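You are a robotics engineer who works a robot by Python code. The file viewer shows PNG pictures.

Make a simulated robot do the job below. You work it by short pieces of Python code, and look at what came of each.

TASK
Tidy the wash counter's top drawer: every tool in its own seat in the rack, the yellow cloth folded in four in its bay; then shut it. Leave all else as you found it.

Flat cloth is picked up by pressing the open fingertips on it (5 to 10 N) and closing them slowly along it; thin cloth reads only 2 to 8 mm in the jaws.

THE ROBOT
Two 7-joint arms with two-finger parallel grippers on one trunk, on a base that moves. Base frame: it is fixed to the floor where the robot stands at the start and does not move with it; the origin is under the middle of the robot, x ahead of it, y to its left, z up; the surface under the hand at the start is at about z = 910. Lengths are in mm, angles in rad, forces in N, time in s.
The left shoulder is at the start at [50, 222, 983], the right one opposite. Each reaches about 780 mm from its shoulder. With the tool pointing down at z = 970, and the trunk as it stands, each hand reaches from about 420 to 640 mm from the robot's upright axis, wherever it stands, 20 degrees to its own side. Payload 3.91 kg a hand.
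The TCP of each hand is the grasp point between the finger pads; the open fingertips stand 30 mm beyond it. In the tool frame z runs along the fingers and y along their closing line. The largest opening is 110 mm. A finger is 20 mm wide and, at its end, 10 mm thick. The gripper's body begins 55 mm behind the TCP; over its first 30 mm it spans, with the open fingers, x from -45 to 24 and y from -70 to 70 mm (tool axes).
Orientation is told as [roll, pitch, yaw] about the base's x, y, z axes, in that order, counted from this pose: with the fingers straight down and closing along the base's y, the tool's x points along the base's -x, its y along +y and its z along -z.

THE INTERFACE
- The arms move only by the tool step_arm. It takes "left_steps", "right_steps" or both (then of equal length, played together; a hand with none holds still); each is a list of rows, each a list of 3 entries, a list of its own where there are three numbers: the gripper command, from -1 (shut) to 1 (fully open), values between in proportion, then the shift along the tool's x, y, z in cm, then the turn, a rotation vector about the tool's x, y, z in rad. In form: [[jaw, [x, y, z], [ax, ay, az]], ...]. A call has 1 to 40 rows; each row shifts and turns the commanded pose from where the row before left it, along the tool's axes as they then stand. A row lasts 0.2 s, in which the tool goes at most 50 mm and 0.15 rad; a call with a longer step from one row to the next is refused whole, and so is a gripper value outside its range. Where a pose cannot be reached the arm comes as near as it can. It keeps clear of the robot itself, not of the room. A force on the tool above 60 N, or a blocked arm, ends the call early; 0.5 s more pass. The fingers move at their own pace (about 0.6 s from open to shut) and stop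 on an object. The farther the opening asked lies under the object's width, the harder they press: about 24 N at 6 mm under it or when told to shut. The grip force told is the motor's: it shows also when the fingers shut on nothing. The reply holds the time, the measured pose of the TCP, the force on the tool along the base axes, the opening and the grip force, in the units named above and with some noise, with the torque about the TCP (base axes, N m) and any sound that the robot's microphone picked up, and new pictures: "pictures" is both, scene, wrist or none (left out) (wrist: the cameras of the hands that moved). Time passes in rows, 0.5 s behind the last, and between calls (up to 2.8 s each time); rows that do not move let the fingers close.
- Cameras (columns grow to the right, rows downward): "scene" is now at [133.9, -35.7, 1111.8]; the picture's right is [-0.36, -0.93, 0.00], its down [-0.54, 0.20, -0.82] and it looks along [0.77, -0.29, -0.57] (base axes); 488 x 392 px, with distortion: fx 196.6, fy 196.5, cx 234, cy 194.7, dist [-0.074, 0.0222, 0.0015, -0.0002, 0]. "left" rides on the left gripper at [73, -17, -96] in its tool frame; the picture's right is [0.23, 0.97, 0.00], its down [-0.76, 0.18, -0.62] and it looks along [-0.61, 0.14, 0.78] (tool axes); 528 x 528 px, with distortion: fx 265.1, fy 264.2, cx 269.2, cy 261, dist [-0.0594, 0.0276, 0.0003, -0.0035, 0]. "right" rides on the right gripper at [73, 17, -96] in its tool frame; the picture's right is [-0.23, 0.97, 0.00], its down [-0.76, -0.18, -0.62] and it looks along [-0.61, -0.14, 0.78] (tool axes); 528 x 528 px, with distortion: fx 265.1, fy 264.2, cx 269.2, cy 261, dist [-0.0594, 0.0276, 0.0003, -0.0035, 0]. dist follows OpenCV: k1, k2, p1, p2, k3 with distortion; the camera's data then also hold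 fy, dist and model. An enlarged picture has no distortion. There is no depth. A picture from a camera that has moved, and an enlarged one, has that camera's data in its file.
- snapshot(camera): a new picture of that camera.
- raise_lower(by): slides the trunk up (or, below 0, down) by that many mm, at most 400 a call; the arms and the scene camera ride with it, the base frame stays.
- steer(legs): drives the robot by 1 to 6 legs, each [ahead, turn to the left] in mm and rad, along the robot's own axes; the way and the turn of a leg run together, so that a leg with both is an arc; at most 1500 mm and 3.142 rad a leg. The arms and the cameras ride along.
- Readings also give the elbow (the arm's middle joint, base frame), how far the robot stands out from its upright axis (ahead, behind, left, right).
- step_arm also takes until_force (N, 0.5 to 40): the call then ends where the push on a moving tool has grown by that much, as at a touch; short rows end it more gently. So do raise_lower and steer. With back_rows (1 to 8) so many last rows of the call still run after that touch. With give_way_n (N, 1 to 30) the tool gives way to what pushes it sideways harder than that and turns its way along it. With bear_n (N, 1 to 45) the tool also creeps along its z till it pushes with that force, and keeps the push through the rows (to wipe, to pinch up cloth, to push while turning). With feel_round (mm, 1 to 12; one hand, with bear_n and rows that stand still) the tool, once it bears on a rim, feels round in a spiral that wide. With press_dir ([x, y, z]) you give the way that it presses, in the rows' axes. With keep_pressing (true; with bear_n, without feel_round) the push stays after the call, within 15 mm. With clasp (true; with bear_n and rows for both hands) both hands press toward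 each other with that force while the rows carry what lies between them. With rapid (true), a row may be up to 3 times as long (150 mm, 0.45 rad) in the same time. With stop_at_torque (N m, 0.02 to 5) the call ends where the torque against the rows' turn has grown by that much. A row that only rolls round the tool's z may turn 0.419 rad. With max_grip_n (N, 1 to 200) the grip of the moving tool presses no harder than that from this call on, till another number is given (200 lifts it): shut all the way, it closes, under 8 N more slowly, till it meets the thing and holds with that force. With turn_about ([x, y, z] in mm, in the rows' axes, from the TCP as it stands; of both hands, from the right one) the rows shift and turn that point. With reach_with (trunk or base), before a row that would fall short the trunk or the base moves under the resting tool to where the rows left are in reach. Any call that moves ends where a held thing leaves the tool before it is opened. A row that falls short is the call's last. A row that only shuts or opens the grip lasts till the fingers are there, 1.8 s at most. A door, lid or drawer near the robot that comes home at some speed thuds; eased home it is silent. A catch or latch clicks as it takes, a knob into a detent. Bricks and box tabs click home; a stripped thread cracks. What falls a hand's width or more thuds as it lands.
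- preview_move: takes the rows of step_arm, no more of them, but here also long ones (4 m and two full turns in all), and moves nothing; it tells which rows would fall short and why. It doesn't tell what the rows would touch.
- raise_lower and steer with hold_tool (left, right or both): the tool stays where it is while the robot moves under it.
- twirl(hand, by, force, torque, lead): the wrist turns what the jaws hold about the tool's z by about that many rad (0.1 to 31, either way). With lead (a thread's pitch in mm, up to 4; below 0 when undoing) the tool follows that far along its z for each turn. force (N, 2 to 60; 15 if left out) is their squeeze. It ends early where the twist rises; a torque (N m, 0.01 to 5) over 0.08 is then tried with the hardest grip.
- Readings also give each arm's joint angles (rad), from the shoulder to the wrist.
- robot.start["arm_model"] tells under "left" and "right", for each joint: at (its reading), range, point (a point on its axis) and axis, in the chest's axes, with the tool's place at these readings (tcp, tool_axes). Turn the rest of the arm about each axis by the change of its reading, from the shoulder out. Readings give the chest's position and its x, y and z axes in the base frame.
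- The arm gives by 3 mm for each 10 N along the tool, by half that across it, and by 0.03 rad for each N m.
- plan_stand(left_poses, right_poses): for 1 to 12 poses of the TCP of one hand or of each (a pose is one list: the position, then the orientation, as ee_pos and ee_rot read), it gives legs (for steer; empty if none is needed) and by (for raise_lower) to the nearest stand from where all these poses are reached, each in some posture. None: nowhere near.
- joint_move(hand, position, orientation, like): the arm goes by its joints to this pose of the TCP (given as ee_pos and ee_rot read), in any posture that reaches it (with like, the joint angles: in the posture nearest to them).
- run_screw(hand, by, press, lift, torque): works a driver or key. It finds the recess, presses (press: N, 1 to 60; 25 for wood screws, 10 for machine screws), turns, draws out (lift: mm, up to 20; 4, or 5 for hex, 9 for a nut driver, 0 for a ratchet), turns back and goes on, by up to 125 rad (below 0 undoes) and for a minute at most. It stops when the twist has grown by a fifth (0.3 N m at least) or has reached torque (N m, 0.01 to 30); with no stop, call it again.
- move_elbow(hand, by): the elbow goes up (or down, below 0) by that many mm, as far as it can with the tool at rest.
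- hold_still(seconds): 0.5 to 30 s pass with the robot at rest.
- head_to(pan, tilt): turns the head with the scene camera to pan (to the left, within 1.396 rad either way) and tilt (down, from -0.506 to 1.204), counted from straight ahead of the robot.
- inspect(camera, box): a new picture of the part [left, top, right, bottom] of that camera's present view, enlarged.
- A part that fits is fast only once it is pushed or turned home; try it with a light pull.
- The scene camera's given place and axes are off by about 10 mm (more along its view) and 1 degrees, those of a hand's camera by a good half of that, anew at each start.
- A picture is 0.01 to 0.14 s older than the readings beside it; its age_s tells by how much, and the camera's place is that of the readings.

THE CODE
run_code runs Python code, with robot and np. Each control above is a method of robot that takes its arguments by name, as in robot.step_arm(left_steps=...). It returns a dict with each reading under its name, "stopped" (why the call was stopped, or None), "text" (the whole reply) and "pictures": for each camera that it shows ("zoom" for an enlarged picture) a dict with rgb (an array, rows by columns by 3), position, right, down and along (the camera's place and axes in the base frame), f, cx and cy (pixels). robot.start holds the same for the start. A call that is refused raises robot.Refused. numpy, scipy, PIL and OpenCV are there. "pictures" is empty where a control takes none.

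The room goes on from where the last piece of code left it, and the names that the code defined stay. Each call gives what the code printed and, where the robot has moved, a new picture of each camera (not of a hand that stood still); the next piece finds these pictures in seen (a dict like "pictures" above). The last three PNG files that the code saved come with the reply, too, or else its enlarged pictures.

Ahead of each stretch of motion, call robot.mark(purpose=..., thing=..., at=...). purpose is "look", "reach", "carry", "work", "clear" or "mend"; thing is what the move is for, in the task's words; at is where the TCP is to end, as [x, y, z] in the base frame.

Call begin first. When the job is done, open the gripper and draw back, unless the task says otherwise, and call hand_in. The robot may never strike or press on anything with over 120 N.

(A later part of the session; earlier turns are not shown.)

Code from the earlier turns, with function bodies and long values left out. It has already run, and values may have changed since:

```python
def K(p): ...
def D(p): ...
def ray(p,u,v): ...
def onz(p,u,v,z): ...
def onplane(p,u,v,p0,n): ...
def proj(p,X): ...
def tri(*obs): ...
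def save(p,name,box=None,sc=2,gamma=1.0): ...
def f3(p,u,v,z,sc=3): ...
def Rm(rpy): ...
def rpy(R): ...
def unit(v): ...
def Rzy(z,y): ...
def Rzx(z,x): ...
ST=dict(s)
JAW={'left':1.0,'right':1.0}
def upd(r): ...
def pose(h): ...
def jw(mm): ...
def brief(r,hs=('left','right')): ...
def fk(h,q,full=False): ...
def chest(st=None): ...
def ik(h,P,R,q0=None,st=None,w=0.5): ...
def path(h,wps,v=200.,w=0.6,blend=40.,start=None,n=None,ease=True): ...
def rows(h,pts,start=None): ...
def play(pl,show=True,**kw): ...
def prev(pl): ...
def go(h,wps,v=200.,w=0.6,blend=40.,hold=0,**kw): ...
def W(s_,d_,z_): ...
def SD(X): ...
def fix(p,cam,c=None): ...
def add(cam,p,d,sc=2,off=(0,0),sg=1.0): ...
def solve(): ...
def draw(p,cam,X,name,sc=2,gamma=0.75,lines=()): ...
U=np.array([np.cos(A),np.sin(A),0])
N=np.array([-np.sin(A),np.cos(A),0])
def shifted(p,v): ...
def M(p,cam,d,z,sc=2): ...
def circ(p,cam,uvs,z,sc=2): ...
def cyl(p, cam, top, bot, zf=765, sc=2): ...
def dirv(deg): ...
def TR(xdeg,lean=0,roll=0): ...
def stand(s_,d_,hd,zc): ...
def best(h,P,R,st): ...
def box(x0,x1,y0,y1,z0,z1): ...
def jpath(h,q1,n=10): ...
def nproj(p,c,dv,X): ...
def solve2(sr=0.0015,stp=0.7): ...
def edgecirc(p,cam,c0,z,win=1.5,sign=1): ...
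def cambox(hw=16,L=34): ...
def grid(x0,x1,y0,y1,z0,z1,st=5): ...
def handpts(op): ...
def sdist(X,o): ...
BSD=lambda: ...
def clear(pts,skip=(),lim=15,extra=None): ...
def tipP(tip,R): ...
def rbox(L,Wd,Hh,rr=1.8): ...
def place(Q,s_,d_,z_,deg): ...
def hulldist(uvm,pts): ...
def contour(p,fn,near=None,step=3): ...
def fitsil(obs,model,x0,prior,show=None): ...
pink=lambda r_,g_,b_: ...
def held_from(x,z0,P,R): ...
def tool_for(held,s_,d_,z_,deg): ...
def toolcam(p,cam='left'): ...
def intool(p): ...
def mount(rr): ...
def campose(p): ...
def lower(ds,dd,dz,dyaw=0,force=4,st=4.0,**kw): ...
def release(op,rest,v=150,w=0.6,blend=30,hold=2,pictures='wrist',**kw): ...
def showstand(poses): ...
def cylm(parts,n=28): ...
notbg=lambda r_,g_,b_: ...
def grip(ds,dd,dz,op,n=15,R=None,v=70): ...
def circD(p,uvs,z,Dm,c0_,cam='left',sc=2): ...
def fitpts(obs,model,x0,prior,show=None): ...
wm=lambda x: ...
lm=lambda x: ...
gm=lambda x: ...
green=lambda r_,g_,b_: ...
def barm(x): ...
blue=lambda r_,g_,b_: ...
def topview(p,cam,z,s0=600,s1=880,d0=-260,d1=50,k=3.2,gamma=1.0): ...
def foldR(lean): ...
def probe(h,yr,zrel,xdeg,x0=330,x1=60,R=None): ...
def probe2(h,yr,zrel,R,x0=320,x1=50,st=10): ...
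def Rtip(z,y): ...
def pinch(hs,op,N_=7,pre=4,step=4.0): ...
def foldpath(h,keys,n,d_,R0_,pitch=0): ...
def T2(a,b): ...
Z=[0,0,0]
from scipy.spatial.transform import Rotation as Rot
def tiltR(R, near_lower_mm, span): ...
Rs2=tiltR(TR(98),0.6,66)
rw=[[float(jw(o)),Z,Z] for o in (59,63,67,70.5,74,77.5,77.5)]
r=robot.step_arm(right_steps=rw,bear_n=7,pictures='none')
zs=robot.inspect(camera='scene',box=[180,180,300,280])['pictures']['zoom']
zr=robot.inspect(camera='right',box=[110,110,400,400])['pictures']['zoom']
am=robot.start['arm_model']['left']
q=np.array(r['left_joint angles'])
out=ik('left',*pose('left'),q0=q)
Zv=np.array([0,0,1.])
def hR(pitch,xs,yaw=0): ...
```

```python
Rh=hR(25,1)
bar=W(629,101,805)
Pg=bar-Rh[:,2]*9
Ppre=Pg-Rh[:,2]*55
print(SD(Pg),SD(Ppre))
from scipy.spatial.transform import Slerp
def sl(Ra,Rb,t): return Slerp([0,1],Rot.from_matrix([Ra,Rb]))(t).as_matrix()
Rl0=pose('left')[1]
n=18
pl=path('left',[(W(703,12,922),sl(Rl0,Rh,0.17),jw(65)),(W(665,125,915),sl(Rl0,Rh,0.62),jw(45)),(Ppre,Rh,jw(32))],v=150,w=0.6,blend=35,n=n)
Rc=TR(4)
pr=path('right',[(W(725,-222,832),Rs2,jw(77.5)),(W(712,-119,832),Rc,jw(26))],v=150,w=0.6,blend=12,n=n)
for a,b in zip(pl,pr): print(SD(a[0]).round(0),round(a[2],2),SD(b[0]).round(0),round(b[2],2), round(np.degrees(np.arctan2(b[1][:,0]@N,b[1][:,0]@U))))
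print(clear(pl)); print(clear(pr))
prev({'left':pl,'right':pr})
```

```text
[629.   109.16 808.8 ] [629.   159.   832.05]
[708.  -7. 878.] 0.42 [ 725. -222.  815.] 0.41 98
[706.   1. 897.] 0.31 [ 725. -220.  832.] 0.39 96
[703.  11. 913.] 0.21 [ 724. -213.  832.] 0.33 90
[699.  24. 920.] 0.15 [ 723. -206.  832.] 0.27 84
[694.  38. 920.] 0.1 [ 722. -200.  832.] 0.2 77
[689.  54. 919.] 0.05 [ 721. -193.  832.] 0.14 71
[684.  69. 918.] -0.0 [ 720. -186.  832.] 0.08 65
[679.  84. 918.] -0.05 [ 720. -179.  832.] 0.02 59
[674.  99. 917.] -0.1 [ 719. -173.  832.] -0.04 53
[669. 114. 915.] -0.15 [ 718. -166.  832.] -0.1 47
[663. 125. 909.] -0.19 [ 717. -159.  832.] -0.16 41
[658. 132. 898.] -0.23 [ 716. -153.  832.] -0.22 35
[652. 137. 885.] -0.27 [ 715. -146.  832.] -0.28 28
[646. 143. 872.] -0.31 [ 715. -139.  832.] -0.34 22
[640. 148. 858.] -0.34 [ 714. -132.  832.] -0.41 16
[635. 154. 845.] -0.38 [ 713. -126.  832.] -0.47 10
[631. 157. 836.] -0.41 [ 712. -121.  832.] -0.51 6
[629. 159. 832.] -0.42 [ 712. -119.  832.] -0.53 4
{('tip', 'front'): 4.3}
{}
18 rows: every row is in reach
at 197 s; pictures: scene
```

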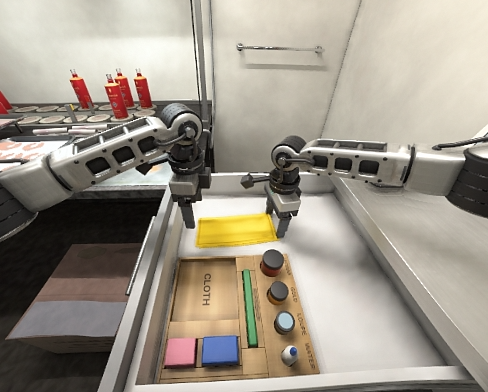

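```python
pl=path('left',[(W(703,10,936),sl(Rl0,Rh,0.2),jw(60)),(W(665,130,930),sl(Rl0,Rh,0.62),jw(42)),(Ppre,Rh,jw(32))],v=150,w=0.6,blend=35,n=n)
print(clear(pl))
prev({'left':pl,'right':pr})
robot.mark(purpose='reach',thing='yellow cloth',at=W(712,-119,832).tolist())
r=play({'left':pl,'right':pr},pictures='none')
zs=robot.inspect(camera='scene',box=[175,180,295,280])['pictures']['zoom']
zr=robot.snapshot(camera='right')['pictures']['right']
save(zs,'z.png',None,2,1.6); save(zr,'zr.png',None,2,1.9)
```

```text
{}
18 rows: every row is in reach
t 200.9 stopped: None
left [505.0, 408.0, 831.8] [1.134, -0.001, -2.703] F [-0.2, -0.4, -0.6] open 33.0 grip 0.0 q [0.499, 1.121, -0.712, 1.578, -0.806, 1.232, -0.012] elb [155.1, 507.3, 962.1]
right [695.4, 189.3, 827.7] [-0.001, -0.001, -2.635] F [0.7, -0.2, 0.0] open 26.4 grip 0.1 q [1.499, 0.255, -1.672, 1.346, -1.609, 1.44, 1.021] elb [664.2, -96.2, 1051.9]
  > left joints allow a turn about the tool's z of: [3.142, -3.142]
  > right joints allow a turn about the tool's z of: [1.92, -4.014]
  > stops so far: 1
at 201 s; pictures: scene, right, left, z.png, zr.png
```

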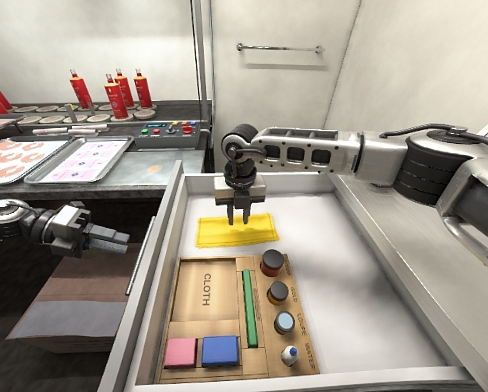

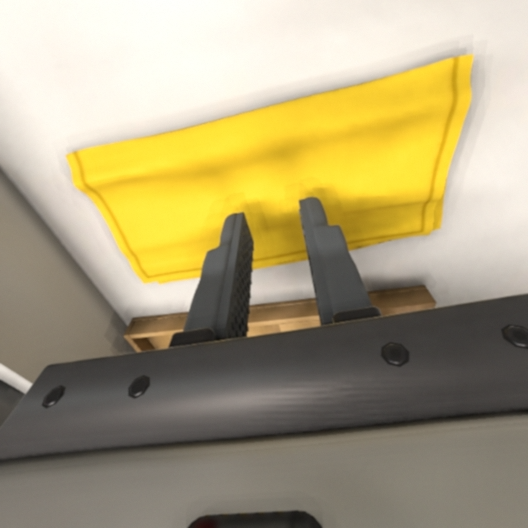

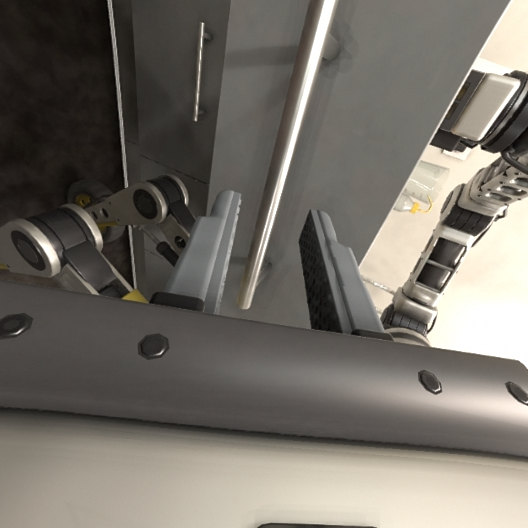

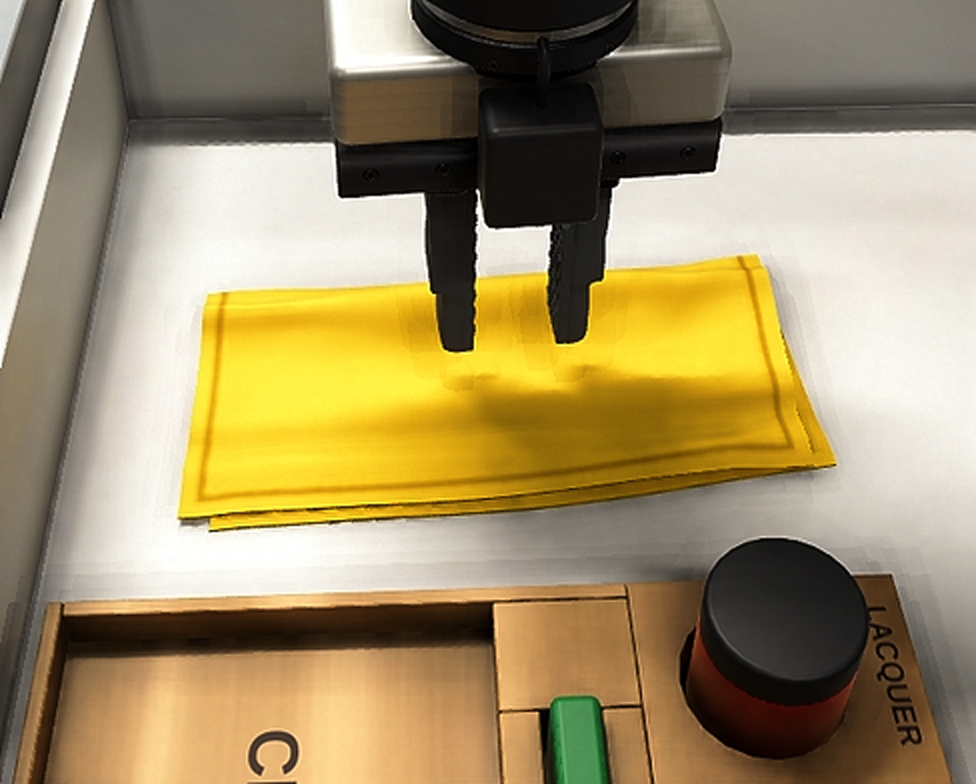

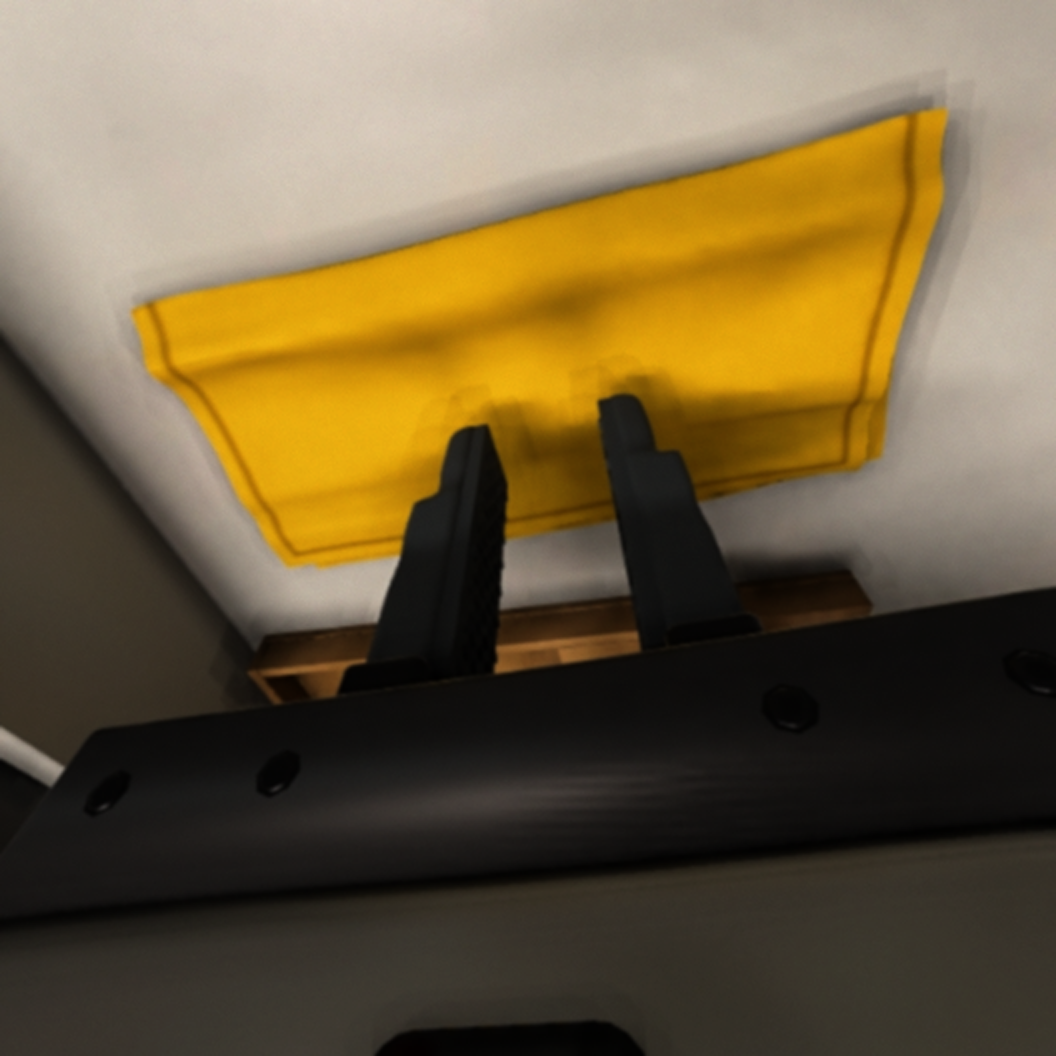

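```python
fs=fix(zs,'scene')
C={}
for nm,a,zz in [('foldL',(207,294),769),('foldR',(757,255),769),('topL',(178,518),769),('botL',(209,531),767),('topR',(811,464),771),('botR',(836,465),767)]:
    C[nm]=SD(onz(fs,a[0]/2,a[1]/2,zz)); print(nm,C[nm])
for nm,a,b in [('foldL',(207,294),(131,310)),('foldR',(757,255),(947,108)),('topL',(178,518),(287,567)),('botR',(836,465),(881,458)),('topR',(811,464),(866,464))]:
    t=tri((fs,a[0]/2,a[1]/2),(zr,b[0]/2,b[1]/2)); print(nm,SD(t[0]).round(1),t[1])
fm=(C['foldL']+C['foldR'])/2; tm=(C['topL']+C['topR'])/2; bm=(C['botL']+C['botR'])/2
print(fm,tm,bm,'ang fold',np.degrees(np.arctan2(*(C['foldR']-C['foldL'])[:2]*[1,-1])),'mid line',np.degrees(np.arctan2(*(fm-(tm+bm)/2)[[1,0]])))
PRr,RRr=pose('right'); print(SD(PRr))
# finger tips as the scene camera sees them
for nm,a in [('fL',(457,350)),('fR',(570,343))]:
    print(nm,SD(onz(fs,a[0]/2,a[1]/2,PRr[2]-30)))
```

```text
foldL [755.42 -12.32 769.  ]
foldR [ 768.7  -219.46  769.  ]
topL [658.03 -11.89 769.  ]
botL [654.17 -21.86 767.  ]
topR [ 670.04 -218.61  771.  ]
botR [ 672.29 -228.16  767.  ]
foldL [757.2 -10.3 769.5] [2.5, 2.5]
foldR [ 770.6 -221.9  768.8] [2.4, 2.4]
topL [657.2 -10.7 771.7] [1.8, 1.8]
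botR [ 672.6 -230.2  768.3] [2.4, 2.4]
topR [ 672.5 -222.7  770.3] [3.8, 3.8]
[ 762.06 -115.89  769.  ] [ 664.03 -115.25  770.  ] [ 663.23 -125.01  767.  ] ang fold 3.670013480752784 mid line 2.466695677192744
[ 710.89 -118.52  827.7 ]
fL [ 700.23 -102.4   797.7 ]
fR [ 701.98 -140.13  797.7 ]
at 201 s; pictures: none, as the robot has not moved
```

```python
Rc=TR(2.5)
robot.mark(purpose='reach',thing='yellow cloth',at=W(712,-116,800).tolist())
pr=path('right',[(W(712,-116,805),Rc,jw(26))],v=60,n=3)
r=play({'right':pr},pictures='none')
rw=[[float(jw(26)),Z,Z]]*6+[[float(jw(o)),Z,Z] for o in (22,18,14,10,6)]+[[-1.0,Z,Z]]*3
r=robot.step_arm(right_steps=rw,bear_n=7,pictures='none')
JAW['right']=-1.0
upd(r); brief(r,('right',))
zs=robot.inspect(camera='scene',box=[175,180,295,280])['pictures']['zoom']
zr=robot.snapshot(camera='right')['pictures']['right']
save(zs,'z.png',None,2,1.6); save(zr,'zr.png',None,2,1.9)
```

```text
t 201.8 stopped: None
right [697.4, 191.7, 804.8] [0.005, -0.005, -2.667] F [-0.1, -1.1, 0.2] open 26.4 grip 0.0 q [1.461, 0.23, -1.693, 1.302, -1.635, 1.408, 1.04] elb [660.4, -87.9, 1042.6]
  > right joints allow a turn about the tool's z of: [1.92, -4.014]
  > stops so far: 1
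t 206.1 stopped: None
right [697.5, 191.9, 799.8] [0.005, 0.005, -2.665] F [-0.6, 0.3, 4.7] open 3.1 grip 22.9 q [1.452, 0.23, -1.698, 1.306, -1.649, 1.395, 1.045] elb [663.4, -91.8, 1042.4]
  > right joints allow a turn about the tool's z of: [1.92, -4.014]
  > stops so far: 1
at 206 s; pictures: scene, right, z.png, zr.png
```

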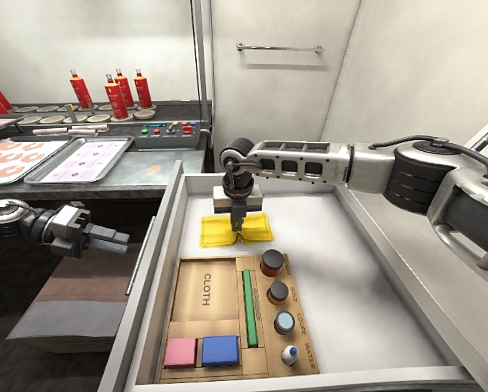

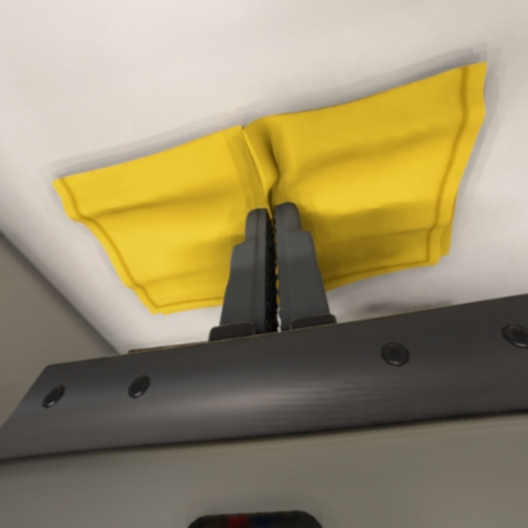

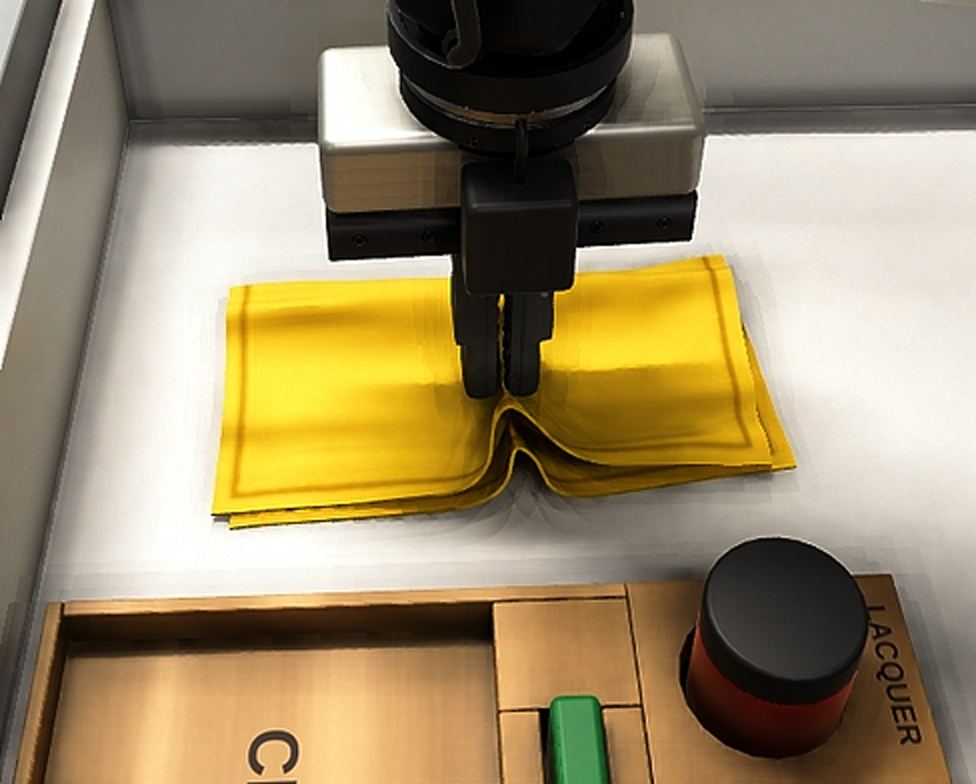

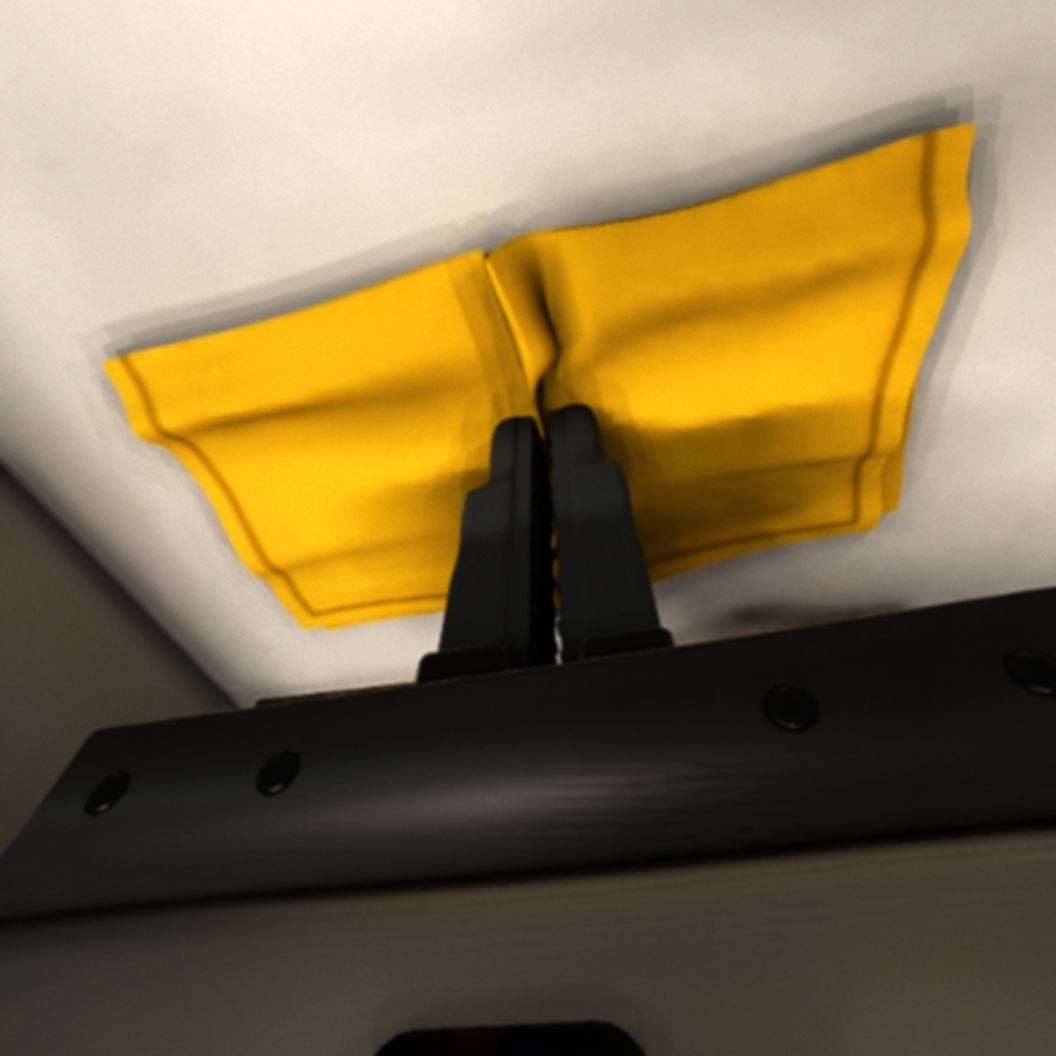

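```python
robot.mark(purpose='work',thing='yellow cloth',at=W(712,-116,920).tolist())
pr=path('right',[(W(712,-116,920),Rc,-1)],v=70,n=10)
prev({'right':pr})
r=play({'right':pr},pictures='none')
zs=robot.inspect(camera='scene',box=[185,165,295,275])['pictures']['zoom']
zr=robot.inspect(camera='right',box=[140,60,400,320])['pictures']['zoom']
save(zs,'z.png',None,2,1.6); save(zr,'zr.png',None,2,1.7)
```

```text
10 rows: every row is in reach
t 208.4 stopped: None
right [695.0, 191.9, 915.7] [0.002, -0.004, -2.667] F [0.3, 0.5, 0.1] open 3.1 grip 23.5 q [1.639, 0.251, -1.581, 1.351, -1.504, 1.597, 1.056] elb [663.5, -95.1, 1097.5]
  > right joints allow a turn about the tool's z of: [1.92, -4.014]
  > stops so far: 1
at 209 s; pictures: scene, right, z.png, zr.png
```

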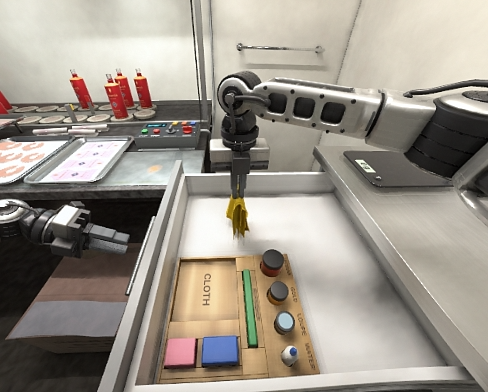

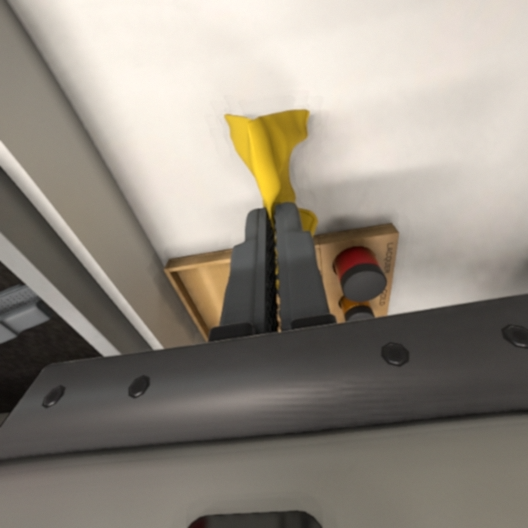

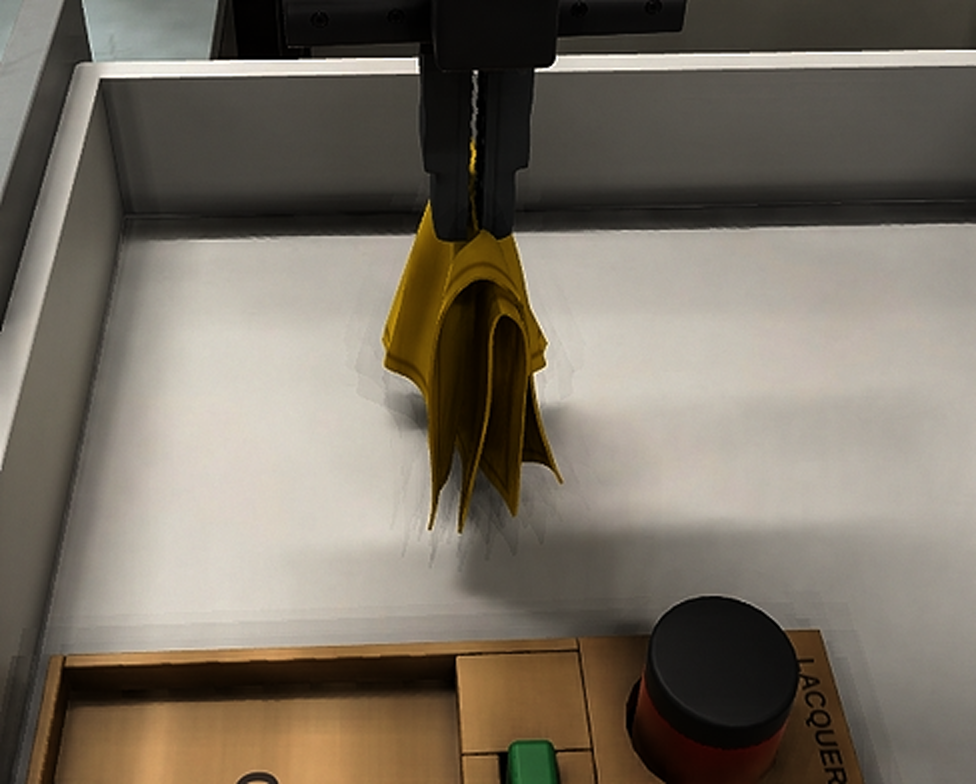

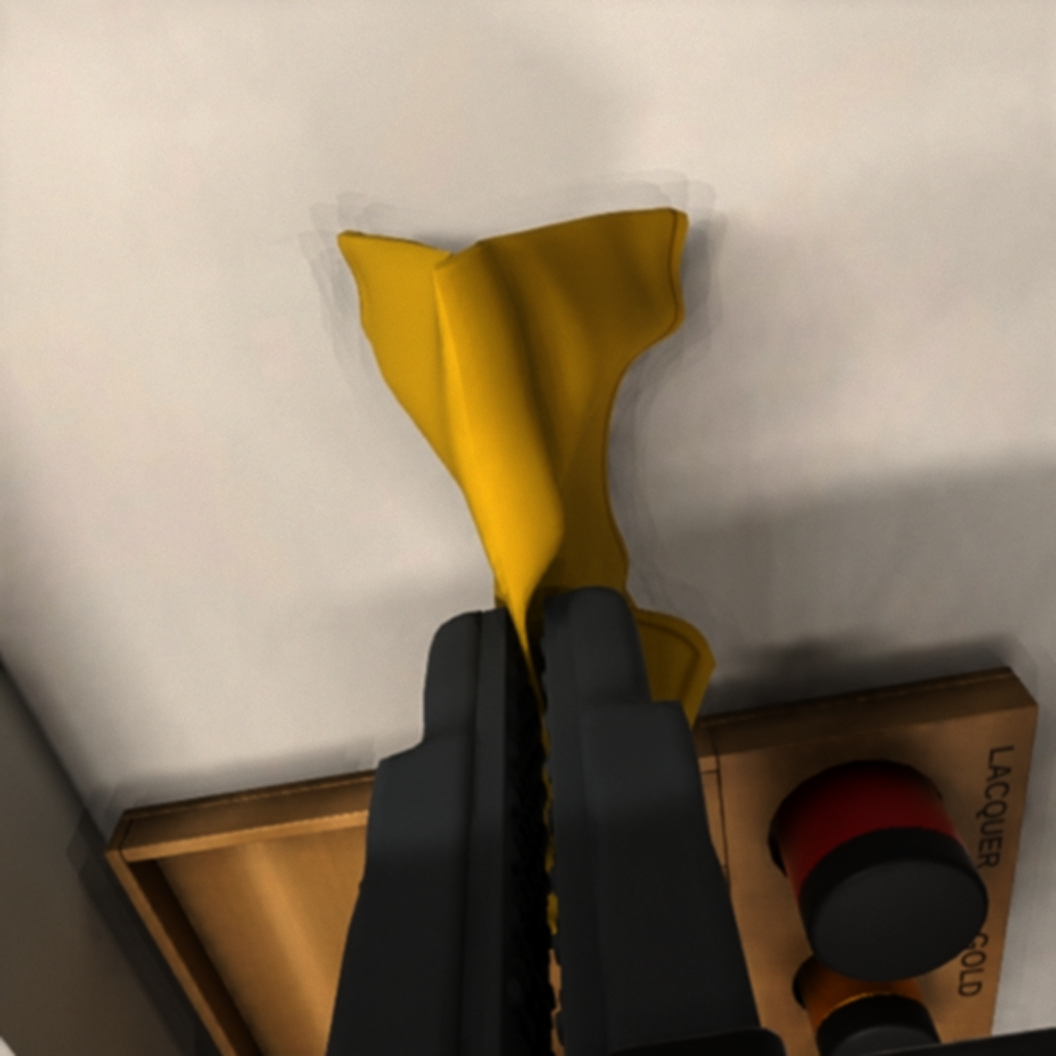

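```python
Rd=TR(90)
robot.mark(purpose='carry',thing='yellow cloth',at=W(507,-47.5,808).tolist())
pr=path('right',[(W(718,-47.5,908),Rd,-1)],v=80,w=0.6)
print(len(pr),clear(pr))
full=pr+path('right',[(W(660,-47.5,880),Rd,-1),(W(600,-47.5,855),Rd,-1),(W(545,-47.5,830),Rd,-1),(W(507,-47.5,808),Rd,-1)],v=90,start=pr[-1])
print(len(full),clear(full))
prev({'right':full})
```

```text
15 {}
Traceback (most recent call last):
  File "code124", line 6, in <module>
    full=pr+path('right',[(W(660,-47.5,880),Rd,-1),(W(600,-47.5,855),Rd,-1),(W(545,-47.5,830),Rd,-1),(W(507,-47.5,808),Rd,-1)],v=90,start=pr[-1])
            ~~~~^^^^^^^^^^^^^^^^^^^^^^^^^^^^^^^^^^^^^^^^^^^^^^^^^^^^^^^^^^^^^^^^^^^^^^^^^^^^^^^^^^^^^^^^^^^^^^^^^^^^^^^^^^^^^^^^^^^^^^^^^^^^^^^^^
  File "code6", line 50, in path
    P,R=pose(h) if start is None else start
    ^^^
ValueError: too many values to unpack (expected 2)
at 209 s; pictures: none, as the robot has not moved
```

```python
full=pr+path('right',[(W(660,-47.5,880),Rd,-1),(W(600,-47.5,855),Rd,-1),(W(545,-47.5,830),Rd,-1),(W(507,-47.5,808),Rd,-1)],v=90,start=pr[-1][:2])
print(len(full),clear(full,skip=('rack','floor')))
prev({'right':full})
r=play({'right':pr},pictures='none')
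zs=robot.inspect(camera='scene',box=[160,165,270,275])['pictures']['zoom']
zr=robot.inspect(camera='right',box=[140,60,400,320])['pictures']['zoom']
save(zs,'z.png',None,2,1.6); save(zr,'zr.png',None,2,1.7)
```

```text
30 {}
30 rows: every row is in reach
t 213.3 stopped: None
right [671.7, 256.4, 908.5] [0.0, 0.002, -1.145] F [-0.1, 0.2, -0.2] open 3.0 grip 22.8 q [1.611, 0.023, -1.566, 1.121, -1.536, 1.593, -0.468] elb [639.3, -27.9, 1091.5]
  > right joints allow a turn about the tool's z of: [3.491, -2.443]
  > stops so far: 1
at 213 s; pictures: scene, right, z.png, zr.png
```

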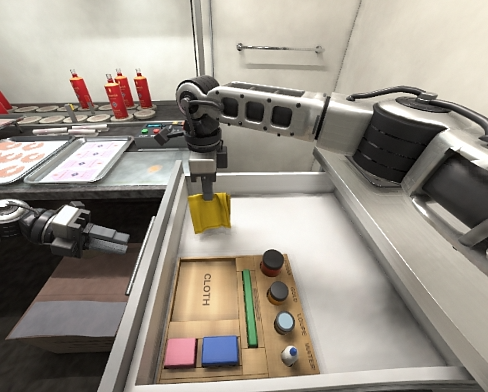

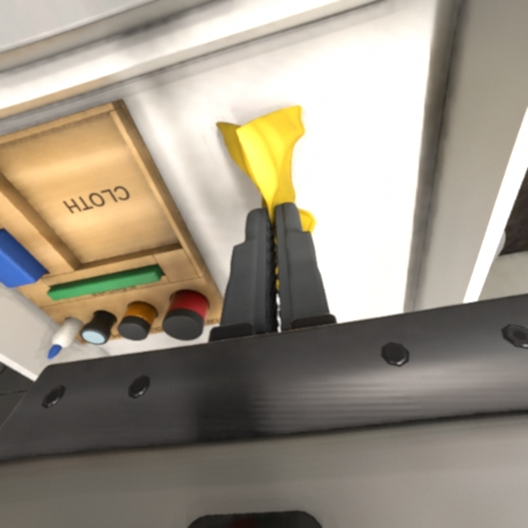

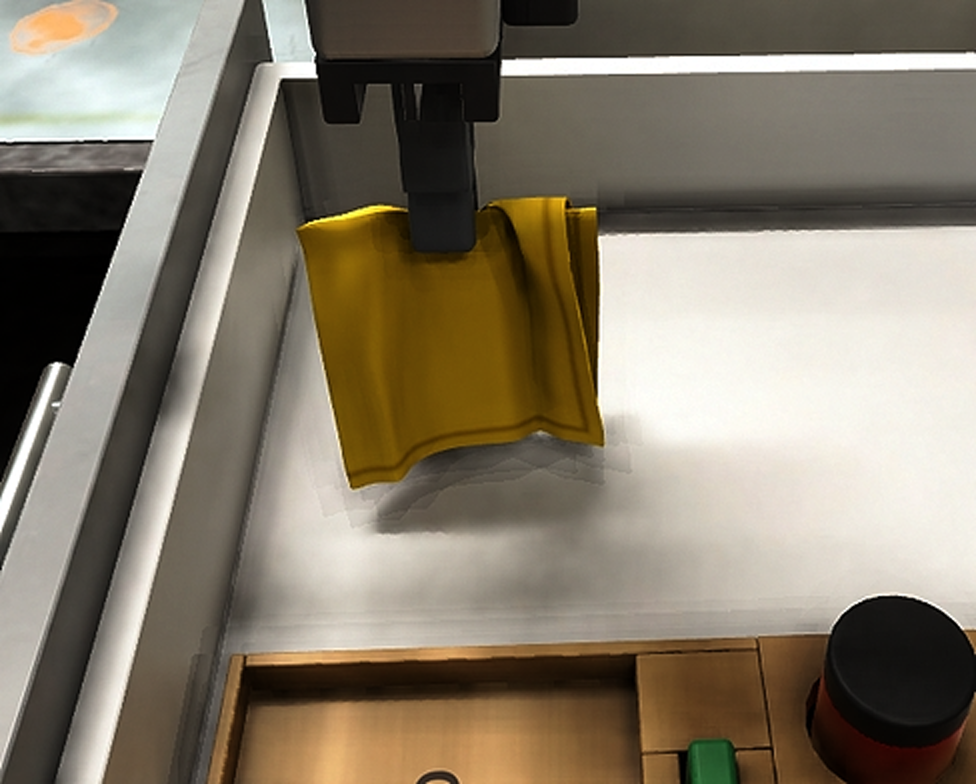

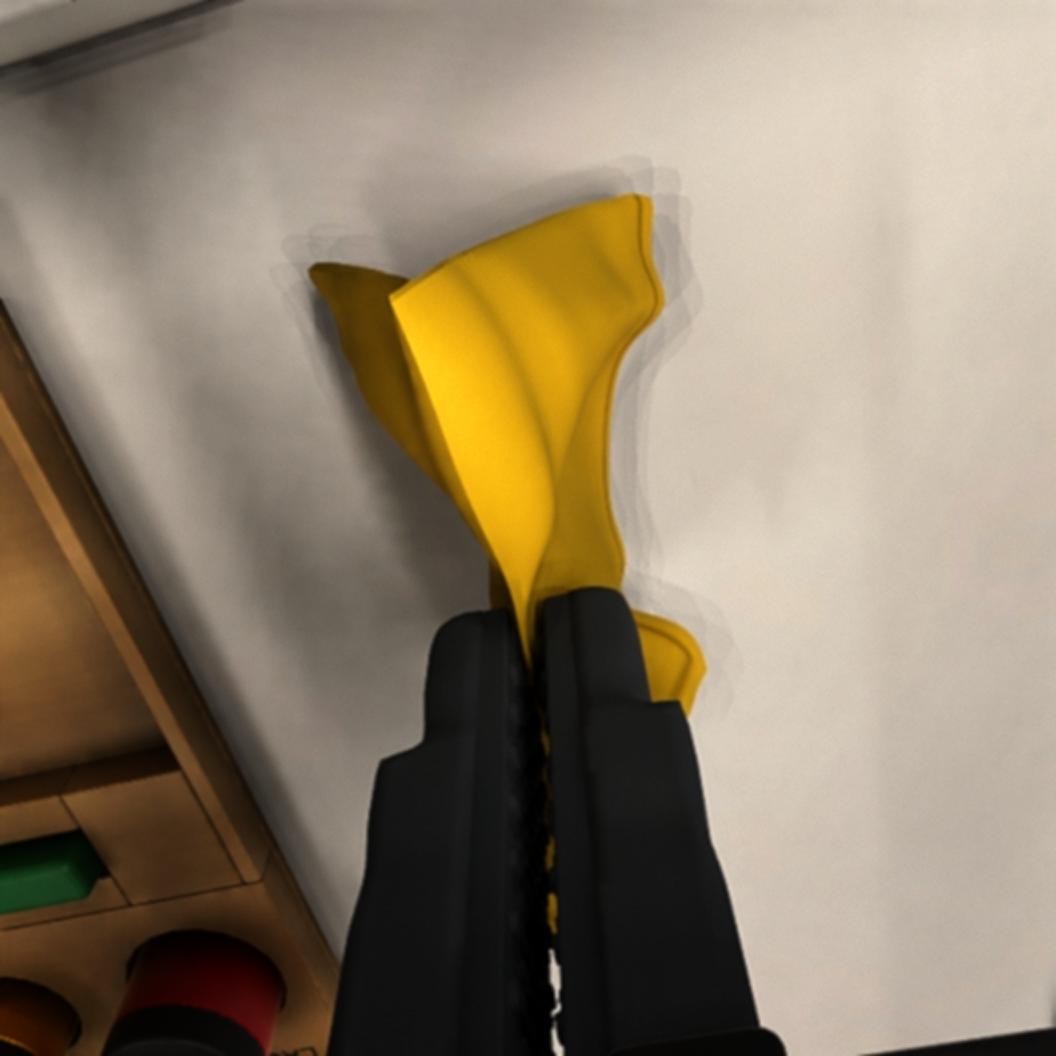

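```python
fs=fix(zs,'scene')
def ons(p,u,v,s):
    a=SD(onz(p,u,v,770)); b=SD(onz(p,u,v,900)); t=(s-a[0])/(b[0]-a[0]); return a+t*(b-a)
for nm,a,s_ in [('TL',(298,229),708),('TR',(597,208),718),('TR2',(566,198),718),('tip',(443,251),708),('BL',(352,489),695),('BR',(604,445),705),('Bm',(480,441),708)]:
    print(nm,ons(fs,a[0]/2,a[1]/2,s_))
for nm,a,b in [('TL',(298,229),(391,298)),('BL',(352,489),(310,270))]:
    t=tri((fs,a[0]/2,a[1]/2),(zr,b[0]/2,b[1]/2)); print(nm,SD(t[0]).round(1),t[1])
M(zs,'scene',{'bayFL':(245,668),'bayFR':(637,655)},785.5)
print(SD(pose('right')[0]))
```

```text
TL [708.    -3.52 887.91]
TR [ 718.   -100.52  885.96]
TR2 [718.   -90.27 890.53]
tip [708.   -49.41 877.11]
BL [695.    -9.14 771.59]
BR [ 705.   -102.91  780.8 ]
Bm [708.   -56.51 781.46]
TL [716.1   1.  880. ] [2.4, 2.4]
BL [686.6  -8.5 780.9] [2.6, 2.6]
bayFL [613.66  14.84 785.5 ]; bayFR [ 613.54 -110.08  785.5 ]; 
[717.39 -47.66 908.5 ]
at 213 s; pictures: none, as the robot has not moved
```

```python
pr=path('right',[(W(712,-44,890),Rd,-1),(W(655,-44,882),Rd,-1),(W(600,-44,856),Rd,-1),(W(565,-44,838),Rd,-1)],v=70,blend=10)
for a in pr: print(SD(a[0]).round(0),end=' ')
r=play({'right':pr},pictures='none')
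zs=robot.inspect(camera='scene',box=[150,215,270,335])['pictures']['zoom']
zr=robot.snapshot(camera='right')['pictures']['right']
save(zs,'z.png',None,2,1.6); save(zr,'zr.png',None,2,1.5)
```

```text
[715. -46. 902.] [710. -44. 892.] [698. -44. 888.] [685. -44. 886.] [672. -44. 884.] [660. -44. 882.] [647. -44. 878.] [635. -44. 873.] [624. -44. 867.] [612. -44. 862.] [600. -44. 856.] [588. -44. 850.] [577. -44. 844.] [568. -44. 840.] [565. -44. 838.] t 217.0 stopped: None
right [532.1, 194.6, 838.8] [0.001, 0.001, -1.139] F [-0.1, 0.3, -0.3] open 3.0 grip 23.0 q [1.497, 0.147, -1.665, 1.785, -1.665, 1.482, 0.075] elb [652.2, -63.9, 1052.6]
  > right joints allow a turn about the tool's z of: [2.967, -2.967]
  > stops so far: 1
at 217 s; pictures: scene, right, z.png, zr.png
```

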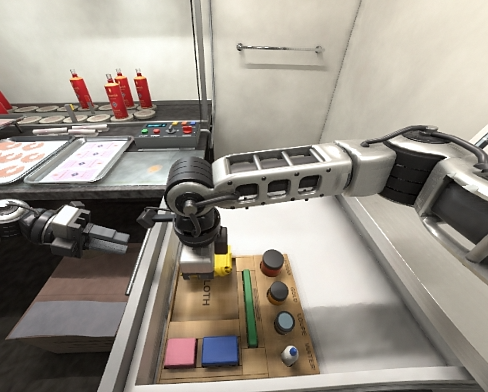

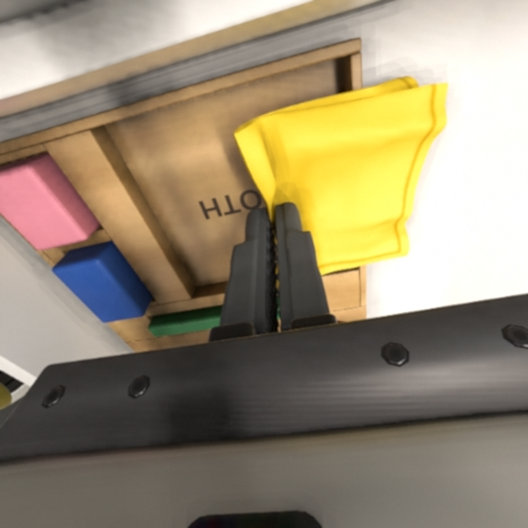

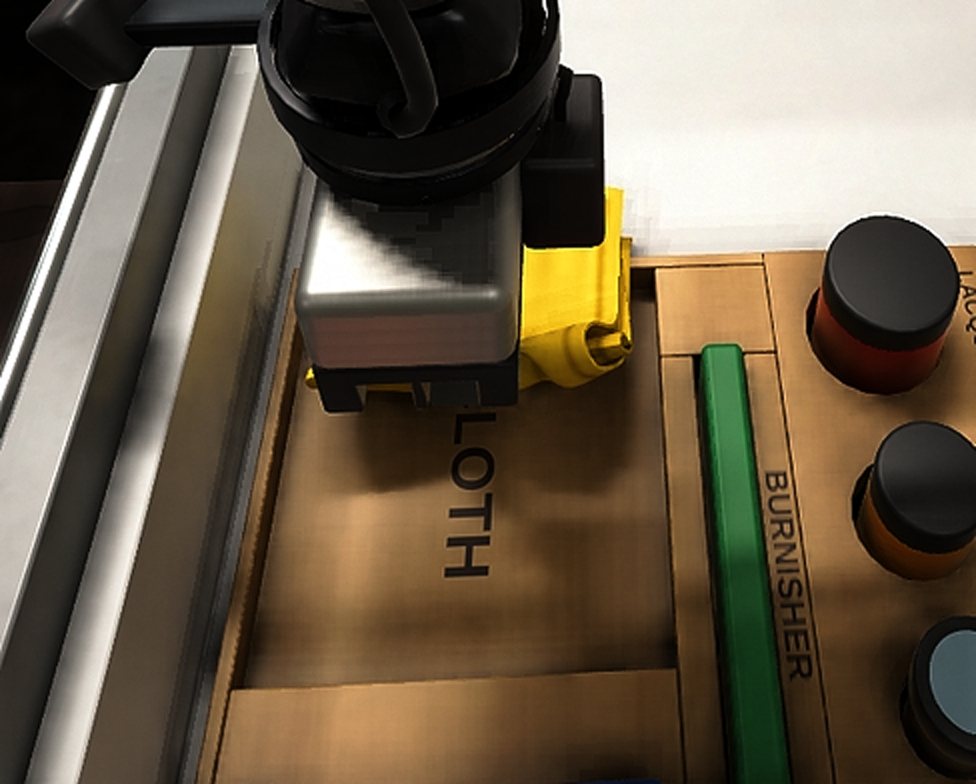

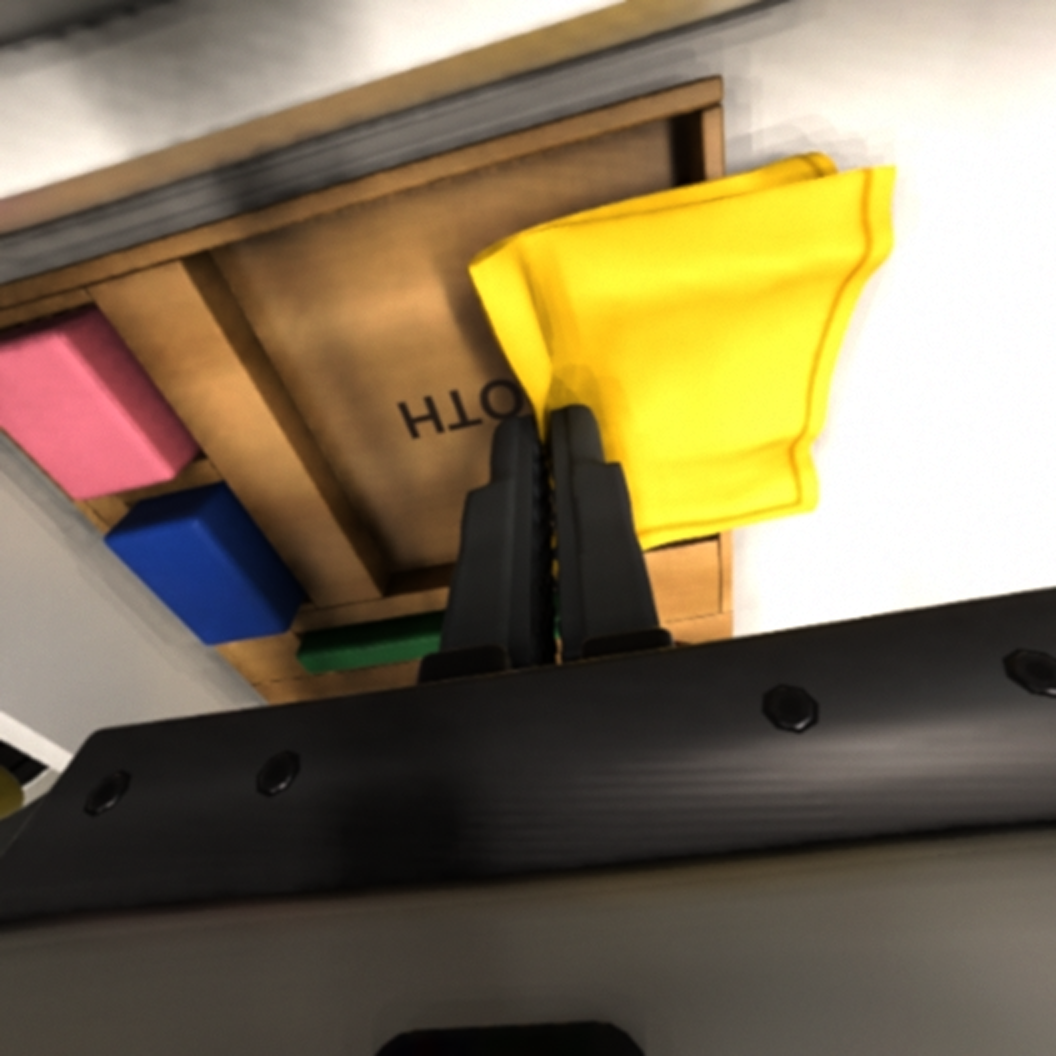

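```python
def mr(p,d,z,sc=2):
    print({k:SD(onz(p,u/sc,v/sc,z)).round(1)[:2].tolist() for k,(u,v) in d.items()})
mr(zr,{'bayFL':(703,112),'bayFR':(719,540),'bayNL':(182,260),'bayNR':(384,597)},785.5)
for zz in (785,792,800):
    mr(zr,{'topL':(894,168),'botL':(835,168),'topR':(815,510),'edgeRim':(722,177),'edgeRrim':(719,531)},zz)
mr(zr,{'lead':(469,266)},812)
fs=fix(zs,'scene')
M(zs,'scene',{'edgeR':(632,256),'topR':(622,190),'bayFR':(655,268)},787)
M(zs,'scene',{'leadL':(307,378),'leadR':(632,345)},812)
```

```text
{'bayFL': [618.2, 20.5], 'bayFR': [618.5, -110.1], 'bayNL': [484.3, 19.7], 'bayNR': [485.3, -110.6]}
{'topL': [663.0, -0.2], 'botL': [649.0, 2.9], 'topR': [653.1, -104.1], 'edgeRim': [622.2, 6.7], 'edgeRrim': [618.7, -106.1]}
{'topL': [659.2, 1.2], 'botL': [645.8, 4.1], 'topR': [649.8, -97.9], 'edgeRim': [620.3, 7.8], 'edgeRrim': [616.9, -99.8]}
{'topL': [654.8, 2.7], 'botL': [642.2, 5.5], 'topR': [645.9, -90.7], 'edgeRim': [618.1, 8.9], 'edgeRrim': [614.9, -92.6]}
{'lead': [561.1, 5.7]}
edgeR [ 618.23 -101.61  787.  ]; topR [646.86 -98.92 787.  ]; bayFR [ 613.02 -109.71  787.  ]; 
leadL [563.03   2.25 812.  ]; leadR [570.02 -99.54 812.  ];
at 217 s; pictures: none, as the robot has not moved
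```

```python
pr=path('right',[(W(535,-42.5,824),Rd,-1),(W(505,-42.5,812),Rd,-1)],v=50,blend=8)
for a in pr: print(SD(a[0]).round(0),end=' ')
r=play({'right':pr},pictures='none')
zs=robot.inspect(camera='scene',box=[150,230,270,350])['pictures']['zoom']
zr=robot.snapshot(camera='right')['pictures']['right']
save(zs,'z.png',None,2,1.3); save(zr,'zr.png',None,2,1.5)
```

```text
[560. -45. 837.] [553. -44. 833.] [545. -44. 829.] [537. -43. 825.] [529. -43. 822.] [521. -42. 818.] [513. -42. 815.] [507. -42. 813.] [505. -42. 812.] t 219.2 stopped: None
right [475.7, 174.0, 810.8] [0.001, 0.001, -1.139] F [-0.4, -0.6, 1.3] open 3.0 grip 23.0 q [1.442, 0.106, -1.728, 1.941, -1.754, 1.457, 0.281] elb [650.7, -54.2, 1036.5]
  > right joints allow a turn about the tool's z of: [2.967, -3.316]
  > stops so far: 1
at 219 s; pictures: scene, right, z.png, zr.png
```

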